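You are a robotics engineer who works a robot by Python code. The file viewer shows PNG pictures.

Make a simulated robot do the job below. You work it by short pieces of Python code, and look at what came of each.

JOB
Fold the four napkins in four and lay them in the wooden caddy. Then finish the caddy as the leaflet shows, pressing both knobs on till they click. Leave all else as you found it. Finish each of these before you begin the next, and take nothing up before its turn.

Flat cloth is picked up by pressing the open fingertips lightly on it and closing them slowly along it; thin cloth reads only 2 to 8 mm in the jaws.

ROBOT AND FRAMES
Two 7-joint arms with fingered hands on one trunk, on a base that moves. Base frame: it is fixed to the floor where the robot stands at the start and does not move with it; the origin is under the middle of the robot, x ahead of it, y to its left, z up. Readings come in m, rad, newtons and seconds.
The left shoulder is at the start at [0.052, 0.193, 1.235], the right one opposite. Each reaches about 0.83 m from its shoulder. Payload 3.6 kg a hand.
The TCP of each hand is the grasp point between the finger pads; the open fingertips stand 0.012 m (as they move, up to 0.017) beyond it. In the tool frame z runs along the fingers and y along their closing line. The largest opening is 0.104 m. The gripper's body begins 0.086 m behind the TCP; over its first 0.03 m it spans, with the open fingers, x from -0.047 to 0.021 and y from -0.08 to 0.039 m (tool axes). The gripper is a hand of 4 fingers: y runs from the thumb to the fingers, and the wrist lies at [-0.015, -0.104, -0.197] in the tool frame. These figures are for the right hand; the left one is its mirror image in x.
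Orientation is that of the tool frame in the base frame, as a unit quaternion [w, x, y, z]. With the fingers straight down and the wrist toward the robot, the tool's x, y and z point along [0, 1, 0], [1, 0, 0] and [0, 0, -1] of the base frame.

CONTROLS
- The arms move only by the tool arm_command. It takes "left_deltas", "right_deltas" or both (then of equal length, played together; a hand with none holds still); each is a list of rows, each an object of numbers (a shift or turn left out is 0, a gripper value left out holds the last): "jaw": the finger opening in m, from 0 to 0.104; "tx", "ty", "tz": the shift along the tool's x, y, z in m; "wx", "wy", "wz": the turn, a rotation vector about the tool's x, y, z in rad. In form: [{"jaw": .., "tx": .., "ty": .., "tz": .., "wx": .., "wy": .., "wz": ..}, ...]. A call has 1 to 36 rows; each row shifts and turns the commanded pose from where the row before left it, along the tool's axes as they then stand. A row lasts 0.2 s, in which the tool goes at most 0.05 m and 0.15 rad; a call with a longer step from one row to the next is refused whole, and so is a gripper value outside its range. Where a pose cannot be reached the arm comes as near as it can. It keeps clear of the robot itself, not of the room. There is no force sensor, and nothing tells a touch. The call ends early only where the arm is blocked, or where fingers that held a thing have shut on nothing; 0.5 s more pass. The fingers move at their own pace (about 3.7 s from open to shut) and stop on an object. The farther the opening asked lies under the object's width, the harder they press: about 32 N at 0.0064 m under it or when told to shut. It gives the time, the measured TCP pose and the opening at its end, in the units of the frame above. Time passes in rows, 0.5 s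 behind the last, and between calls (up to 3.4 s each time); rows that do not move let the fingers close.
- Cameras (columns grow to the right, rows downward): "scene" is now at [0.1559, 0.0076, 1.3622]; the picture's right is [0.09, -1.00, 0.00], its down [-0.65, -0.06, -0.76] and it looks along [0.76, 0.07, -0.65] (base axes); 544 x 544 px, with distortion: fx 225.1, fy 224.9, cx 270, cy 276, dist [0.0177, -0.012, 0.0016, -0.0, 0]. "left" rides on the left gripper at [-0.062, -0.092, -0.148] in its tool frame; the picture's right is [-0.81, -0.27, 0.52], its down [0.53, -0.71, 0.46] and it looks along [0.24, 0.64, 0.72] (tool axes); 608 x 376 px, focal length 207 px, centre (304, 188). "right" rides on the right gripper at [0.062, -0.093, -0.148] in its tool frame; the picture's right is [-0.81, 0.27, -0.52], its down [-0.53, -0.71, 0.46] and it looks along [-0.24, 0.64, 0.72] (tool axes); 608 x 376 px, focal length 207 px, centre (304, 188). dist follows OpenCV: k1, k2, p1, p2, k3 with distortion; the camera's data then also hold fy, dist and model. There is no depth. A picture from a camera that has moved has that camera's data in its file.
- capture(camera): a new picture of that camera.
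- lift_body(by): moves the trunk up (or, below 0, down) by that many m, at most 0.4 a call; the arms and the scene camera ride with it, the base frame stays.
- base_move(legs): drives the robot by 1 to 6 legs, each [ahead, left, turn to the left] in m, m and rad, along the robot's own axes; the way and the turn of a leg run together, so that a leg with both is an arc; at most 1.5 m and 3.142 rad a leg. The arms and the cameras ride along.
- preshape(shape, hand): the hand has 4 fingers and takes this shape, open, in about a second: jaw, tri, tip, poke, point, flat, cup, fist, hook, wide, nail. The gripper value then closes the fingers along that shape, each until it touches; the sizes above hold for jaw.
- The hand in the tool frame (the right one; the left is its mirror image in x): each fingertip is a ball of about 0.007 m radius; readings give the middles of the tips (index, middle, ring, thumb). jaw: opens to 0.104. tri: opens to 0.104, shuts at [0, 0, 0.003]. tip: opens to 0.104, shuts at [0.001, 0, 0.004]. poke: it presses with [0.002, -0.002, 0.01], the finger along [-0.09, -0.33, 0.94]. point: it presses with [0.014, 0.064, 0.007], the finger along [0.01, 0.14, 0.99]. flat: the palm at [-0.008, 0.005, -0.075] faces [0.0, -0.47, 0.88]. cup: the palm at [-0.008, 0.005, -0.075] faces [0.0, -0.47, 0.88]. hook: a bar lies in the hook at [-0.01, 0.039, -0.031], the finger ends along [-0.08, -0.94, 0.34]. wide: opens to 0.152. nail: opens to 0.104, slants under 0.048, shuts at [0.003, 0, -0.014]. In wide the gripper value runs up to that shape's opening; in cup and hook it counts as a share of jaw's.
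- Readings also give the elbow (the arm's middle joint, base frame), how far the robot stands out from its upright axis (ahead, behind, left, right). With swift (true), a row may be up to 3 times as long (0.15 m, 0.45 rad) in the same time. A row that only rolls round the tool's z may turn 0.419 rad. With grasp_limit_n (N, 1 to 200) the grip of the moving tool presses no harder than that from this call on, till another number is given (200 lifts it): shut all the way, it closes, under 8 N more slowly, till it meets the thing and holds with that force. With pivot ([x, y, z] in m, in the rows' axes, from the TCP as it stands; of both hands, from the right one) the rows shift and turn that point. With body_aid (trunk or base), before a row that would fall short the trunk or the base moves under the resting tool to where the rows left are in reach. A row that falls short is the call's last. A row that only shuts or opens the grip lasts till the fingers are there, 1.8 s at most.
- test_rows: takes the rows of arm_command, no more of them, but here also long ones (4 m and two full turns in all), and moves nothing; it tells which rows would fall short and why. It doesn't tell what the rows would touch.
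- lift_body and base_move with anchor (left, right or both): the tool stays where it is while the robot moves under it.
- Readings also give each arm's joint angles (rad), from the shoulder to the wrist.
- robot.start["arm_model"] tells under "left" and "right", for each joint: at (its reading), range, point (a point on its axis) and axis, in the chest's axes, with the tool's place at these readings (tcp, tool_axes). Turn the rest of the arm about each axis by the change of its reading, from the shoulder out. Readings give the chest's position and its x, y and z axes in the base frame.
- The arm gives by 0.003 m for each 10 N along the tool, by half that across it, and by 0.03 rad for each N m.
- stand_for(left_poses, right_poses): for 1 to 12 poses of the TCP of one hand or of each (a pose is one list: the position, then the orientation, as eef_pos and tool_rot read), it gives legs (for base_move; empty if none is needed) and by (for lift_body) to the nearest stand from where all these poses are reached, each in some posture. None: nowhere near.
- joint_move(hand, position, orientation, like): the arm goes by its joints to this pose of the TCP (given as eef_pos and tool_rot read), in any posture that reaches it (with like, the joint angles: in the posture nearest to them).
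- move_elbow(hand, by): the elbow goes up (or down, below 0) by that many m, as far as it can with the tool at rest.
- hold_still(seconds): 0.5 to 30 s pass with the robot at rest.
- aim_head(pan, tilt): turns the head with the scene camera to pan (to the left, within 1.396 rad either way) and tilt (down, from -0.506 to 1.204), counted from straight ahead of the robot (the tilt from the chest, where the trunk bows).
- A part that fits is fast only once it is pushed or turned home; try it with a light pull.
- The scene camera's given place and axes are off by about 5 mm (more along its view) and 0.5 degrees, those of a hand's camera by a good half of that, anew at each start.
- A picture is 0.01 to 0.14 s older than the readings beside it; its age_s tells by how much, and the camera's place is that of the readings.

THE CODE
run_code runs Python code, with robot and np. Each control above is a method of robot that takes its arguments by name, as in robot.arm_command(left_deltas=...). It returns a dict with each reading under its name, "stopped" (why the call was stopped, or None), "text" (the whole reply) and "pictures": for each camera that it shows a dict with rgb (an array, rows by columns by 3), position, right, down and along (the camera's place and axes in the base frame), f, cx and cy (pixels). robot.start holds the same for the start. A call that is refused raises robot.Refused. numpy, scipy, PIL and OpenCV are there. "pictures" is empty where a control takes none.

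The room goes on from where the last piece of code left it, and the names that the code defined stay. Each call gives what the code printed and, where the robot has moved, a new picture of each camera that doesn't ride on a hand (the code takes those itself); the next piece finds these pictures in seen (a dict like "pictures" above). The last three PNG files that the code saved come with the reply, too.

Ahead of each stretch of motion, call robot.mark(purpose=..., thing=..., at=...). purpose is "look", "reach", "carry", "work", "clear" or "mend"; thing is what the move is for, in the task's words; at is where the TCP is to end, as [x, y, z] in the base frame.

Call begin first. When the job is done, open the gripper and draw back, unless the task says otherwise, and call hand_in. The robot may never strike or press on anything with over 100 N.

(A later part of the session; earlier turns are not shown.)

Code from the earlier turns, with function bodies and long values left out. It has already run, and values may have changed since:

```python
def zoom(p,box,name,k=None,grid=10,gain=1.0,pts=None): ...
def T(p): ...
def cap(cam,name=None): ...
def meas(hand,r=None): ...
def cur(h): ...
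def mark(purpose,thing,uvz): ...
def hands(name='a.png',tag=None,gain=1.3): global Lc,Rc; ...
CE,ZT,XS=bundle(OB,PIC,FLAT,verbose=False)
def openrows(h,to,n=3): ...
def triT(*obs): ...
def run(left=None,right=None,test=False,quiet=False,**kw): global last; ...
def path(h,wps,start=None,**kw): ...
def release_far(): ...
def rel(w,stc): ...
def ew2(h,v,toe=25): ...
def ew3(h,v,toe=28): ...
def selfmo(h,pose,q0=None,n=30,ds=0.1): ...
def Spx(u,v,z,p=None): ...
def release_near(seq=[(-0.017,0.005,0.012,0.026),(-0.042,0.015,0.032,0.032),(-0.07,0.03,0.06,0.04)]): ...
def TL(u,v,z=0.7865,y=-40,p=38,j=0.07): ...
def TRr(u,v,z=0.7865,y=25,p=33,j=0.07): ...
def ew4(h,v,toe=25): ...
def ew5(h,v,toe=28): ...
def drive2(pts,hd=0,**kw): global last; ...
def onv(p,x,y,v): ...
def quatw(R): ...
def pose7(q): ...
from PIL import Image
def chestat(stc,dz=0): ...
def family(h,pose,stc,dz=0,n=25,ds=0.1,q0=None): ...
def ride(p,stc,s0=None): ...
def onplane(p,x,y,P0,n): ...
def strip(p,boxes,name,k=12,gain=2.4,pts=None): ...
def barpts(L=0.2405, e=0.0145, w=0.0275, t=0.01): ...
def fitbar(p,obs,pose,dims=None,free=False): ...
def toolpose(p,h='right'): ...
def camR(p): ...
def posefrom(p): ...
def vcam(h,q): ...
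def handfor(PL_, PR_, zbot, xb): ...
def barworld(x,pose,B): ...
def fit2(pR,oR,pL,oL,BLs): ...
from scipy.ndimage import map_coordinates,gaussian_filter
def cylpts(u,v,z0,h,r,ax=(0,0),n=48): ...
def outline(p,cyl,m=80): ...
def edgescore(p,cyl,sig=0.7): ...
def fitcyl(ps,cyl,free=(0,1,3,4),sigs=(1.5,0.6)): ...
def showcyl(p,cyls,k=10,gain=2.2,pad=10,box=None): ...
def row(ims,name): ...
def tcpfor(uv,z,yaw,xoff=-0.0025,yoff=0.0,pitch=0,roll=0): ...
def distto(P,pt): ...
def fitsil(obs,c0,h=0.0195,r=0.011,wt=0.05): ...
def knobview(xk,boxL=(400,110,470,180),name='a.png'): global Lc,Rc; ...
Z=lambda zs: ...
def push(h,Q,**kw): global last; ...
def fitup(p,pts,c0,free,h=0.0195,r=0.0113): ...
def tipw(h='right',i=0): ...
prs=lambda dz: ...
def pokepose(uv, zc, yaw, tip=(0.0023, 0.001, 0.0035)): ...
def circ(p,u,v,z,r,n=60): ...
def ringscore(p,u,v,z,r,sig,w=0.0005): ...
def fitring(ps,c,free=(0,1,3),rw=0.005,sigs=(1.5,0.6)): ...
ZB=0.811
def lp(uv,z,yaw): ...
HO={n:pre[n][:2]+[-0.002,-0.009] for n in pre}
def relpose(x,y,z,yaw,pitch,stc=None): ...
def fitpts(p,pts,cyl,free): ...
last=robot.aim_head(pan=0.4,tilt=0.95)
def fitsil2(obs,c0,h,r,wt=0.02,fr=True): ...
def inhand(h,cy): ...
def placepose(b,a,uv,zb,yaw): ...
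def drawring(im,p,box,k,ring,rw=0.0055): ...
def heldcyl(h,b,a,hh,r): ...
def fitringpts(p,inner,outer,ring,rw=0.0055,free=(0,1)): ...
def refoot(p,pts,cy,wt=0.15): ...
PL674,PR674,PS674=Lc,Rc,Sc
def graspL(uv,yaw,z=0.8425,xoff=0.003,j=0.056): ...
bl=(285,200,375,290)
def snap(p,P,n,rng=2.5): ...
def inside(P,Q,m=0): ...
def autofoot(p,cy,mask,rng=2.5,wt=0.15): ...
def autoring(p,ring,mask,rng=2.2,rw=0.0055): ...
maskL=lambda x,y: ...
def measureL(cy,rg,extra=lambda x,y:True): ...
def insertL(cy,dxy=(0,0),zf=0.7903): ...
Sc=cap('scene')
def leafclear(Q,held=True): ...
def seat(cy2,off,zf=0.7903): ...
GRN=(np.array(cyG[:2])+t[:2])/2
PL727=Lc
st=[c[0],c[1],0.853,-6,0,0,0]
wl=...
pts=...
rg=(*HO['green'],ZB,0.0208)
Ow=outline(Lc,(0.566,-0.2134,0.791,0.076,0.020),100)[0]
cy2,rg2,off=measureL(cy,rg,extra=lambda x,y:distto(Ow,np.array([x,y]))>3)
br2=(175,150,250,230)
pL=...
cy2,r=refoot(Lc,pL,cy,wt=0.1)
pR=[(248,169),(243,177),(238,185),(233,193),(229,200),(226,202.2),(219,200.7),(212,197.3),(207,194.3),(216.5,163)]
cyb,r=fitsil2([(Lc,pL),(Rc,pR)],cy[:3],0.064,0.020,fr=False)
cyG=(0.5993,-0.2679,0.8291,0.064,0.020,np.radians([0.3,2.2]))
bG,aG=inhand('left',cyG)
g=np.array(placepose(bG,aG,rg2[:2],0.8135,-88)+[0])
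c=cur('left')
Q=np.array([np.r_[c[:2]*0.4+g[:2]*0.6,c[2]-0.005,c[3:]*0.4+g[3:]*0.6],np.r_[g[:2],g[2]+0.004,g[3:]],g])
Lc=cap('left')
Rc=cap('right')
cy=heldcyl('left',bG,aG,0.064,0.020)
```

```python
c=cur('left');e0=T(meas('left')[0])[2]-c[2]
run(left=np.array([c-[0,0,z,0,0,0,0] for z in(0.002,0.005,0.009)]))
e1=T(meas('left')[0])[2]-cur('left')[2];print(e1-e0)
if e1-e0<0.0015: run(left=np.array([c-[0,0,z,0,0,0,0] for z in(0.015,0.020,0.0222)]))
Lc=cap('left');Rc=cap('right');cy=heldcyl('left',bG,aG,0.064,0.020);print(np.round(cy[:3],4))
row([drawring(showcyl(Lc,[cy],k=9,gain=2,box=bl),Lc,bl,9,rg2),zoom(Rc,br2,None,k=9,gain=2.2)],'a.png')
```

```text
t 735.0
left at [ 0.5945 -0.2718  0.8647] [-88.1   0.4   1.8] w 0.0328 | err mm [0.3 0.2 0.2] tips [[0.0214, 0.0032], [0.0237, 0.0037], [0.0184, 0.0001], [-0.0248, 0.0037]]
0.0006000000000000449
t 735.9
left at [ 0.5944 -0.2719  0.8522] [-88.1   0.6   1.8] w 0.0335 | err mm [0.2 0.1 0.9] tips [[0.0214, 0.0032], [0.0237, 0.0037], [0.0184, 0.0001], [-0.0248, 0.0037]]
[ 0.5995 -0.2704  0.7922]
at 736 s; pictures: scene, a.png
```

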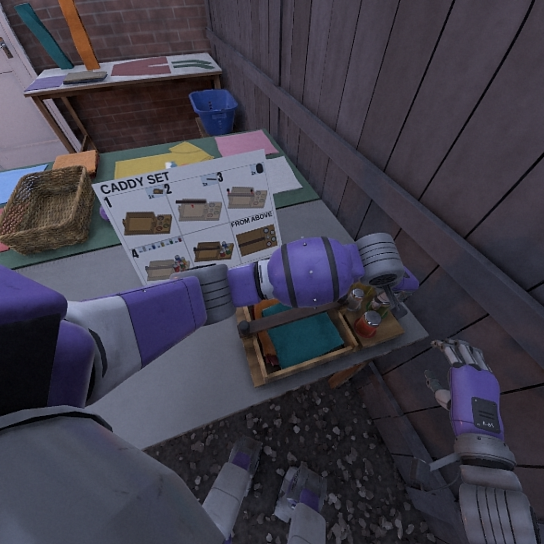

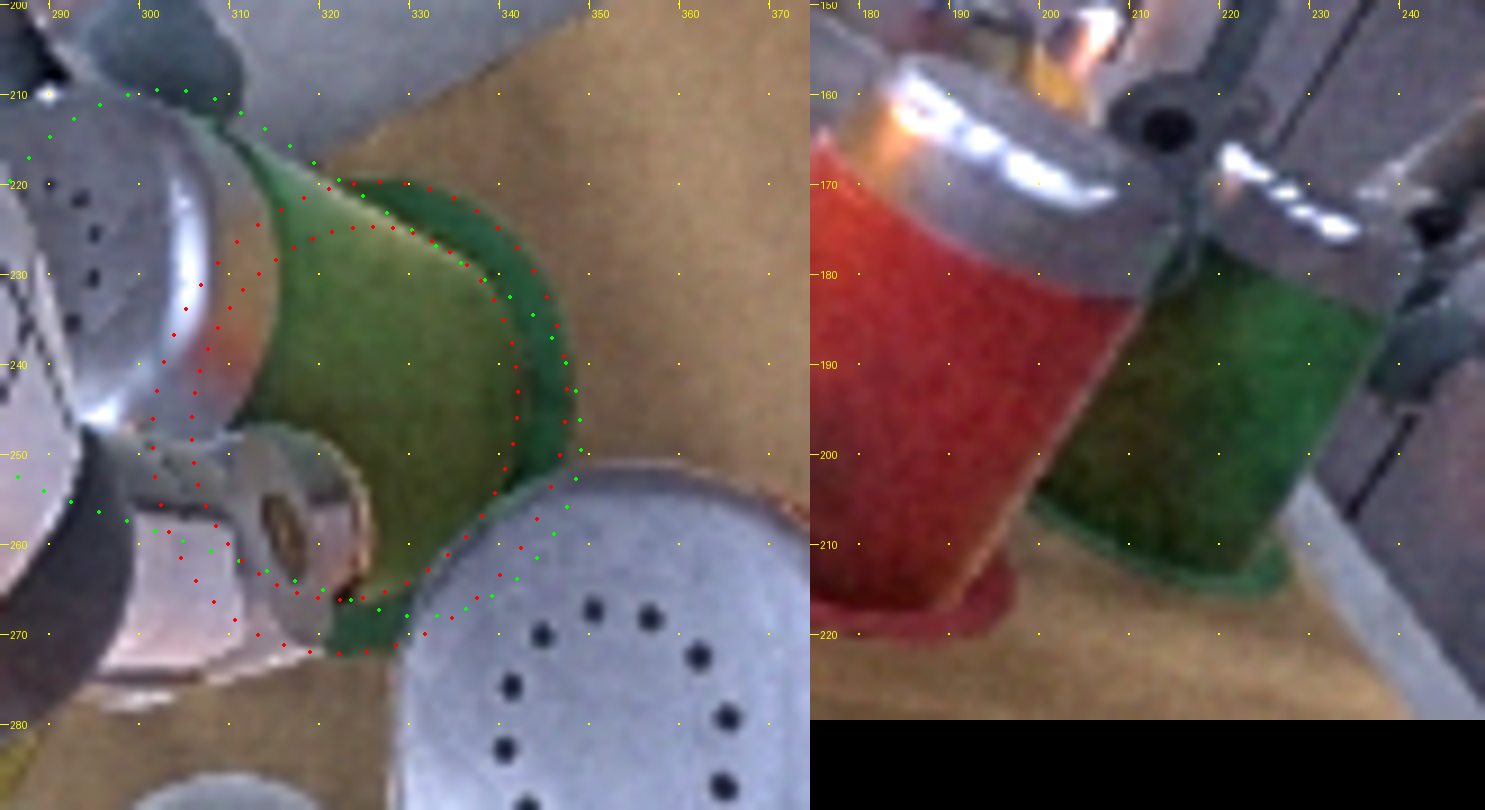

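```python
mark('clear','green shaker',[0.76,0.2,0.95])
run(left=openrows('left',0.051,n=1),quiet=True)
c=cur('left');st=[c[0],c[1],0.866,*c[3:6],0.051]
wl=[[c[0]+0.001,c[1]+0.004,0.905,-87,1,1,0.051],[0.625,-0.17,0.935,-78,5,0,0.07],[0.71,0.03,0.95,-58,10,0,0.09],[0.79,0.19,0.95,-40,12,0,0.09]]
Q=np.vstack([[st],path('left',wl,start=st,step=0.047)]);print(len(Q),leafclear(Q,False).min())
run(left=Q)
Sc=cap('scene');hands(gain=1.8)
zoom(Sc,(225,245,415,395),'b.png',k=7,grid=0,gain=1.8)
zoom(Rc,(110,100,260,240),'c.png',k=8,grid=0,gain=2.2)
```

```text
15 0.099
NOT RUN: left hand would fall short: row 9, 10, 11, 12 (row 9: joint 4 at its end (1 is at the shoulder); short by 0.011 m and 0.017 rad; another posture of the arm reaches the last pose; with body_aid the robot looks for a place from which the rows are in reach)
Traceback (most recent call last):
  File "code354", line 6, in <module>
    run(left=Q)
    ~~~^^^^^^^^
  File "code38", line 16, in run
    if 'short' in t: print('NOT RUN:',t);raise RuntimeError('unreachable')
                                         ^^^^^^^^^^^^^^^^^^^^^^^^^^^^^^^^^
RuntimeError: unreachable
at 737 s; pictures: scene
```

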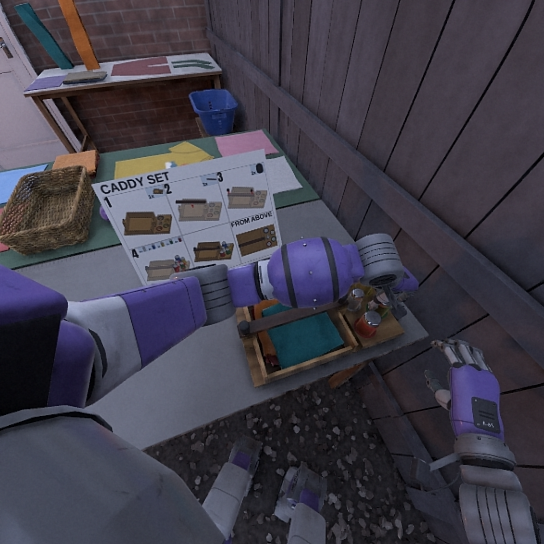

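```python
wl=[[c[0]+0.001,c[1]+0.004,0.905,-87,1,1,0.051],[0.65,-0.17,0.93,-76,0,0,0.07],[0.755,0.04,0.935,-51,0,0,0.08],[0.80,0.22,0.935,-30,0,0,0.08]]
Q=np.vstack([[st],path('left',wl,start=st,step=0.047)]);print(len(Q),leafclear(Q,False).min())
mark('clear','green shaker',wl[-1])
run(left=Q)
Sc=cap('scene');hands(gain=1.8)
zoom(Sc,(225,245,415,395),'b.png',k=7,grid=0,gain=1.8)
zoom(Rc,(110,100,260,240),'c.png',k=8,grid=0,gain=2.2)
```

```text
16 0.079
t 741.0
left at [0.8004 0.2204 0.9359] [-30.3   0.2  -0.1] w 0.0814 | err mm [0.4 0.4 0.9] tips [[0.0466, 0.0051], [0.0466, 0.0042], [0.0475, 0.0009], [-0.0473, 0.0029]]
at 741 s; pictures: scene, a.png, b.png, c.png
```

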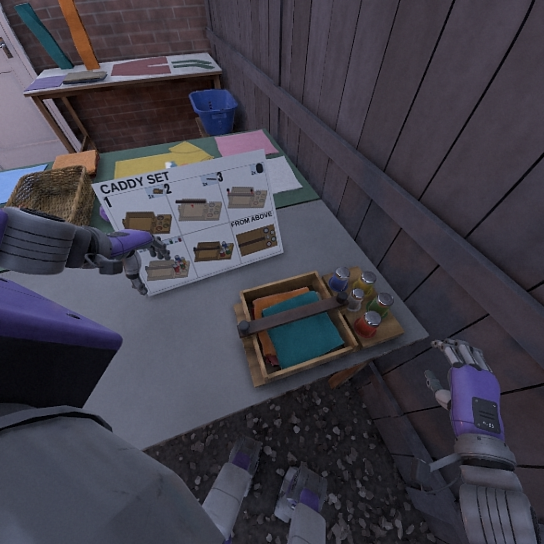

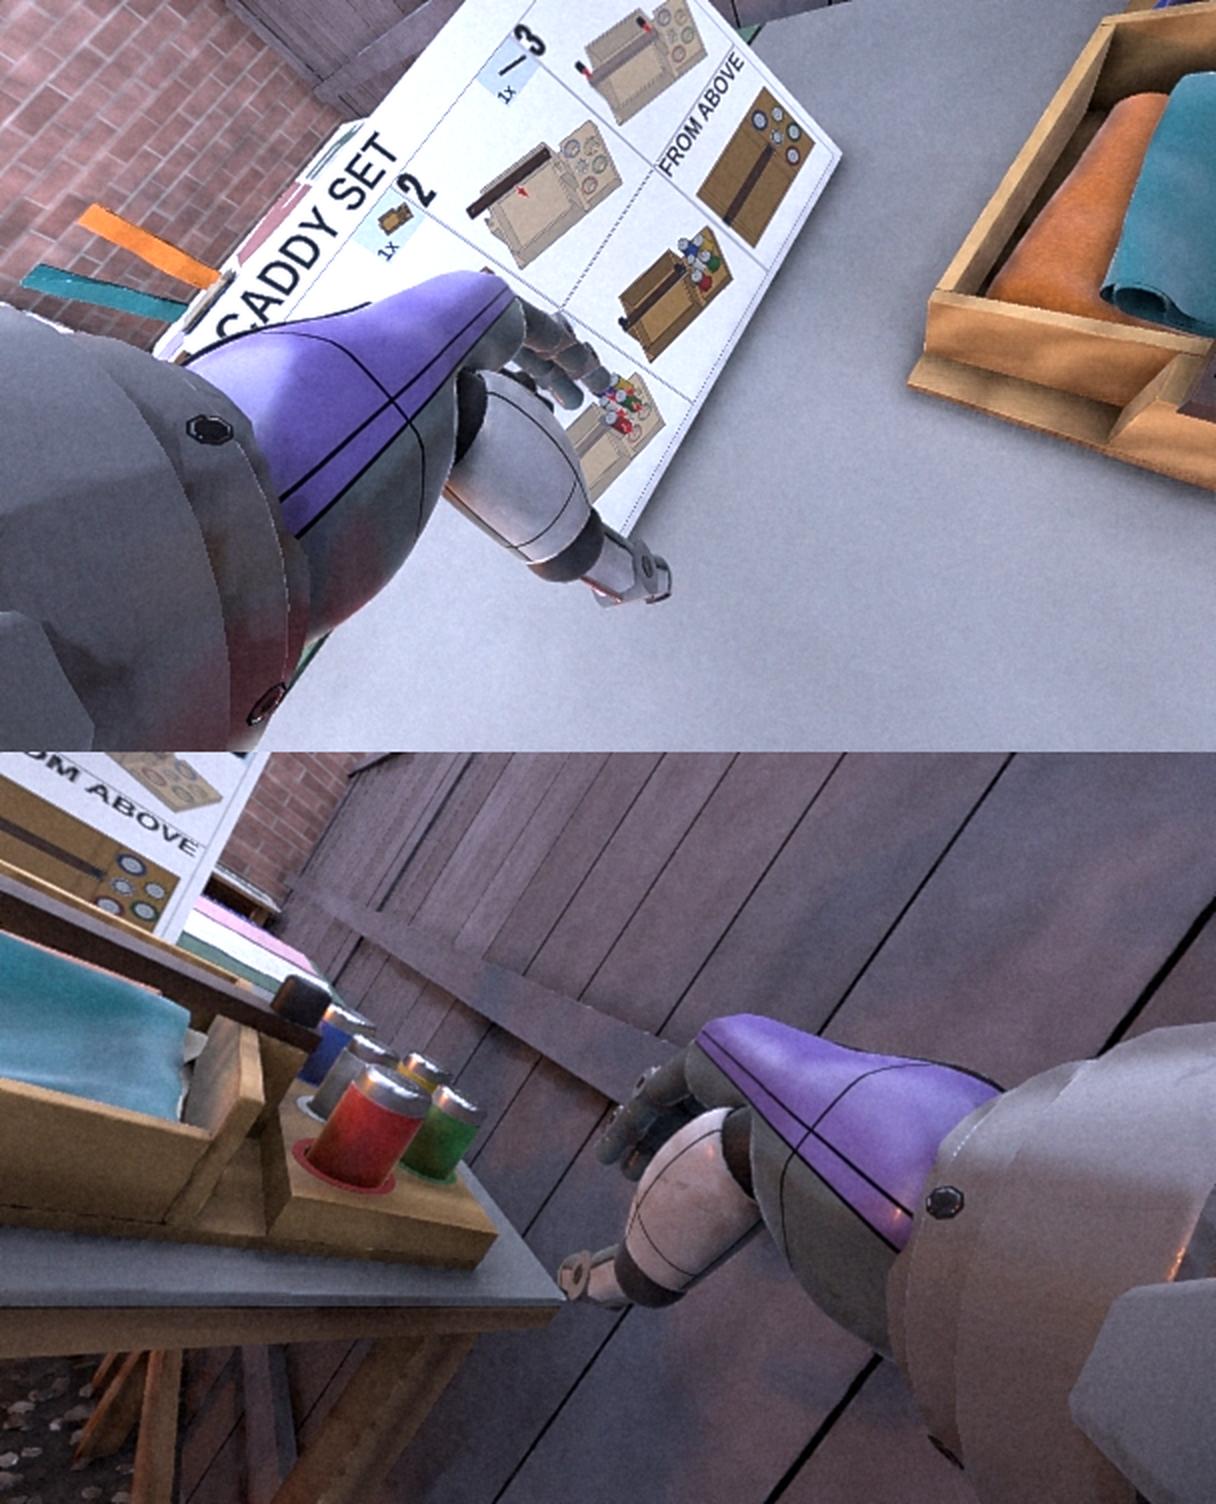

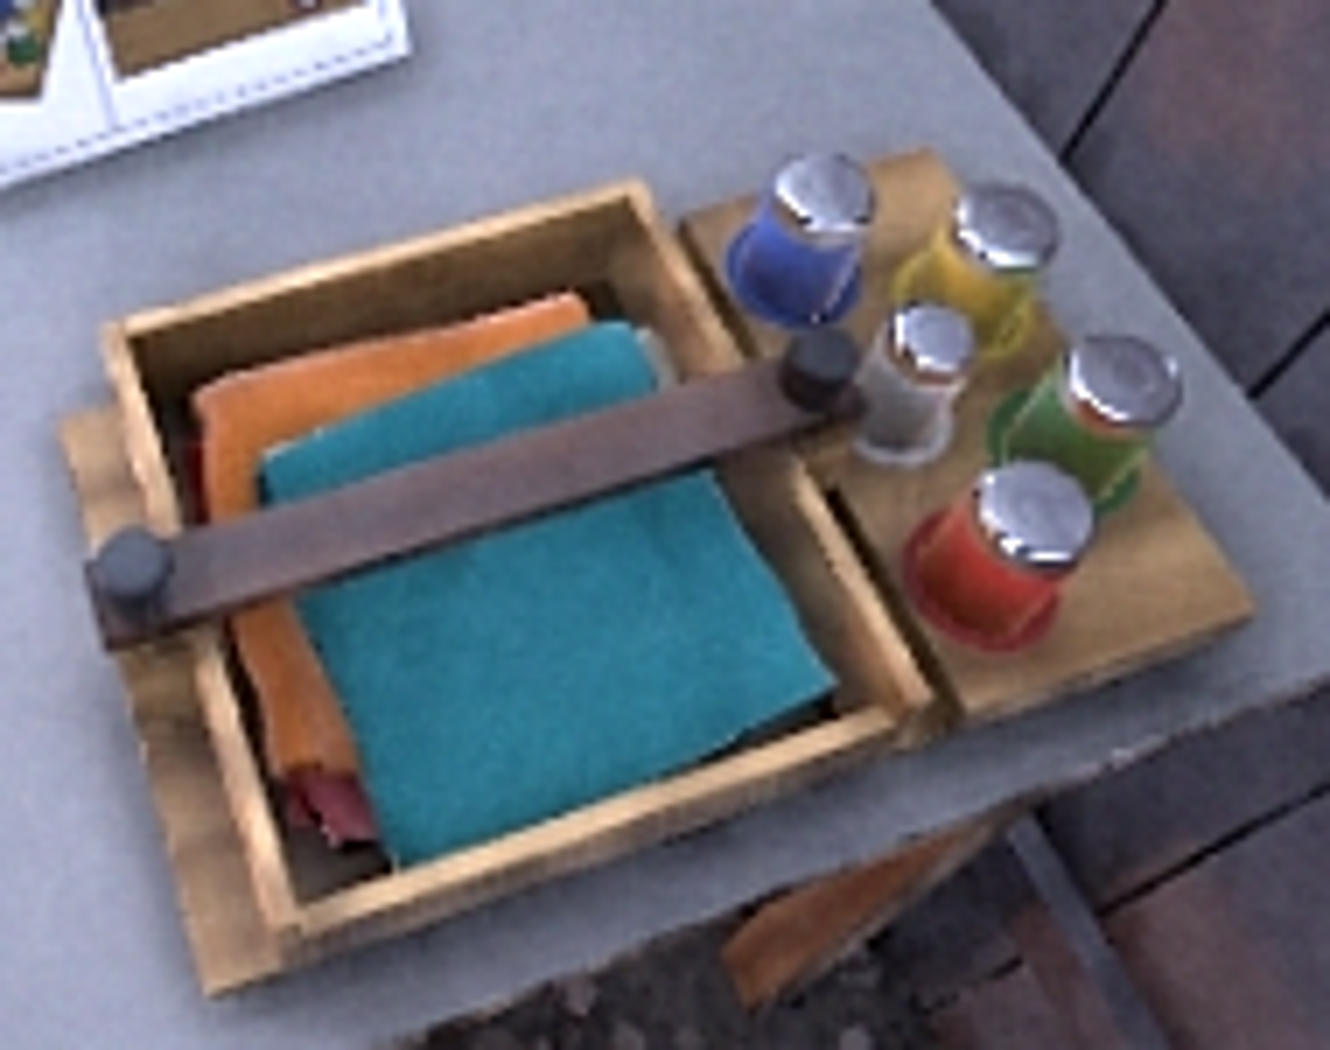

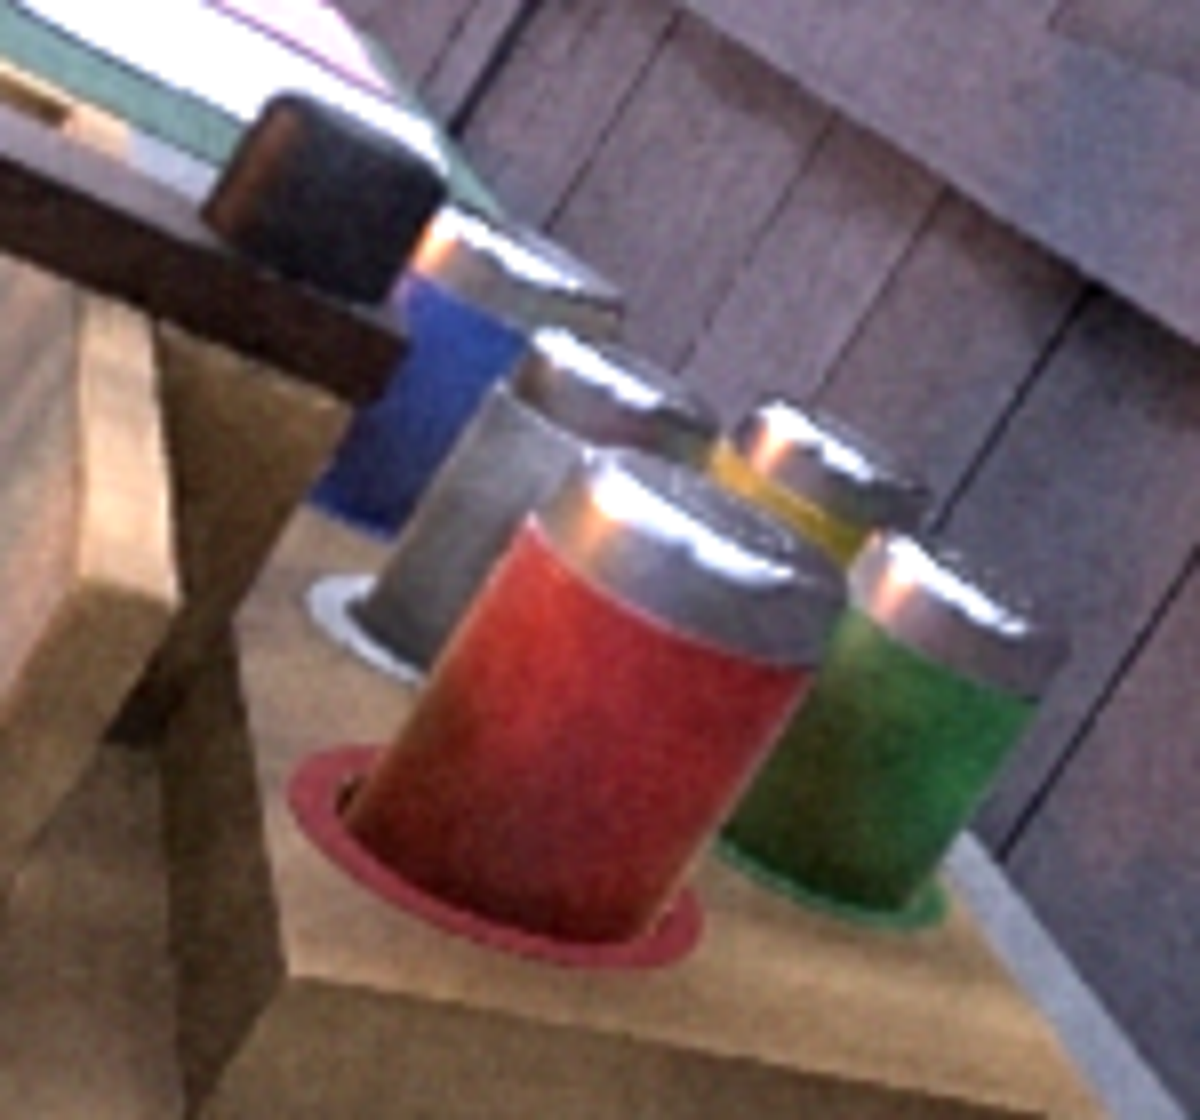

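```python
pos={'red':(0.566,-0.2134),'white':(0.6327,-0.2194),'blue':(0.7018,-0.2164),'yellow':(0.6672,-0.271),'green':(0.5998,-0.2702)}
# cap tops by triangulation: scene and right camera
for n,ps,pr in(('red',(372.4,317.3),(197.0,164.5)),('green',(385.0,298.6),(231.3,173.0)),('yellow',(368.4,276.6),(214.5,156.0)),('white',(358.2,292.9),(188.2,146.7)),('blue',(342.2,272.1),(175.5,131.8))):
    print(n,triT((Sc,*ps),(Rc,*pr)),pos[n])
d=np.abs(Sc['rgb'].astype(float)/Sc['rgb'].mean()-PS674['rgb'].astype(float)/PS674['rgb'].mean()).mean(2)
row([Image.fromarray(Sc['rgb']),Image.fromarray(np.clip(gaussian_filter(d,0.7)*400,0,255).astype(np.uint8)).convert('RGB')],'a.png')
print(last['left_width'],last['right_width'])
```

```text
red (array([ 0.5671, -0.2135,  0.8639]), [0.0024, 0.0024]) (0.566, -0.2134)
green (array([ 0.599 , -0.2715,  0.8638]), [0.0013, 0.0013]) (0.5998, -0.2702)
yellow (array([ 0.6682, -0.2714,  0.863 ]), [0.0017, 0.0017]) (0.6672, -0.271)
white (array([ 0.6335, -0.219 ,  0.8645]), [0.0017, 0.0017]) (0.6327, -0.2194)
blue (array([ 0.7027, -0.2162,  0.8633]), [0.0008, 0.0008]) (0.7018, -0.2164)
0.0814 0.0443
at 741 s; pictures: a.png
```

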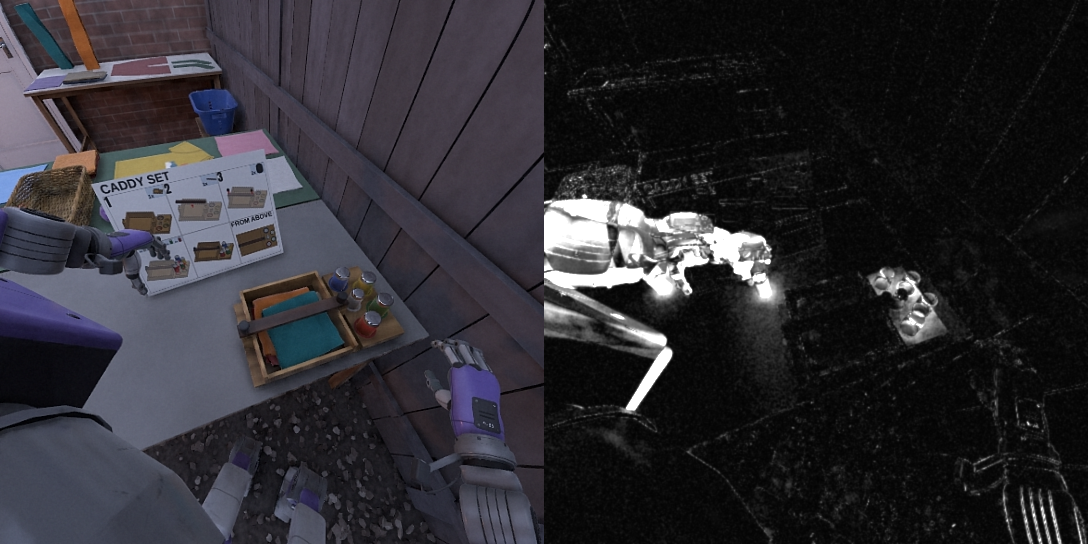

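```python
import cv2
def shift(A,B,box):
    x0,y0,x1,y1=box;g=lambda p:p['rgb'][y0:y1,x0:x1].astype(np.float32).mean(2)
    return np.round(cv2.phaseCorrelate(g(A),g(B),cv2.createHanningWindow((x1-x0,y1-y0),cv2.CV_32F))[0],2)
print('basket',shift(PS674,Sc,(20,165,92,200)),'leaflet',shift(PS674,Sc,(150,160,270,225)),'caddy',shift(PS674,Sc,(235,280,335,385)),'far bench',shift(PS674,Sc,(40,50,220,110)))
row([zoom(p,(0,150,110,215),None,k=6,gain=1.6,grid=0) for p in(PS674,Sc)],'a.png')
```

```text
basket [0.   0.07] leaflet [-0.01  0.03] caddy [ 0.04 -0.02] far bench [-0.05 -0.09]
at 741 s; pictures: a.png
```

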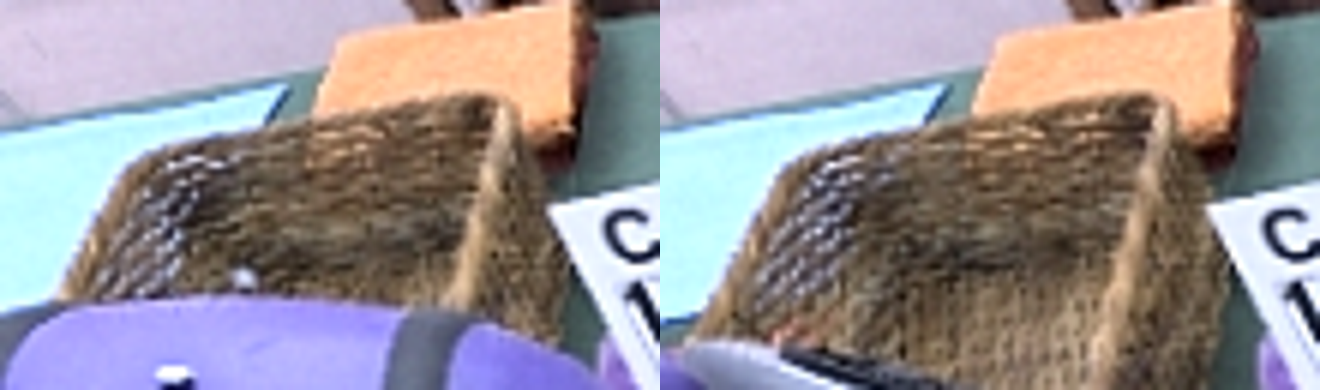

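Request:
hand_in()

```text
Handed in.
```

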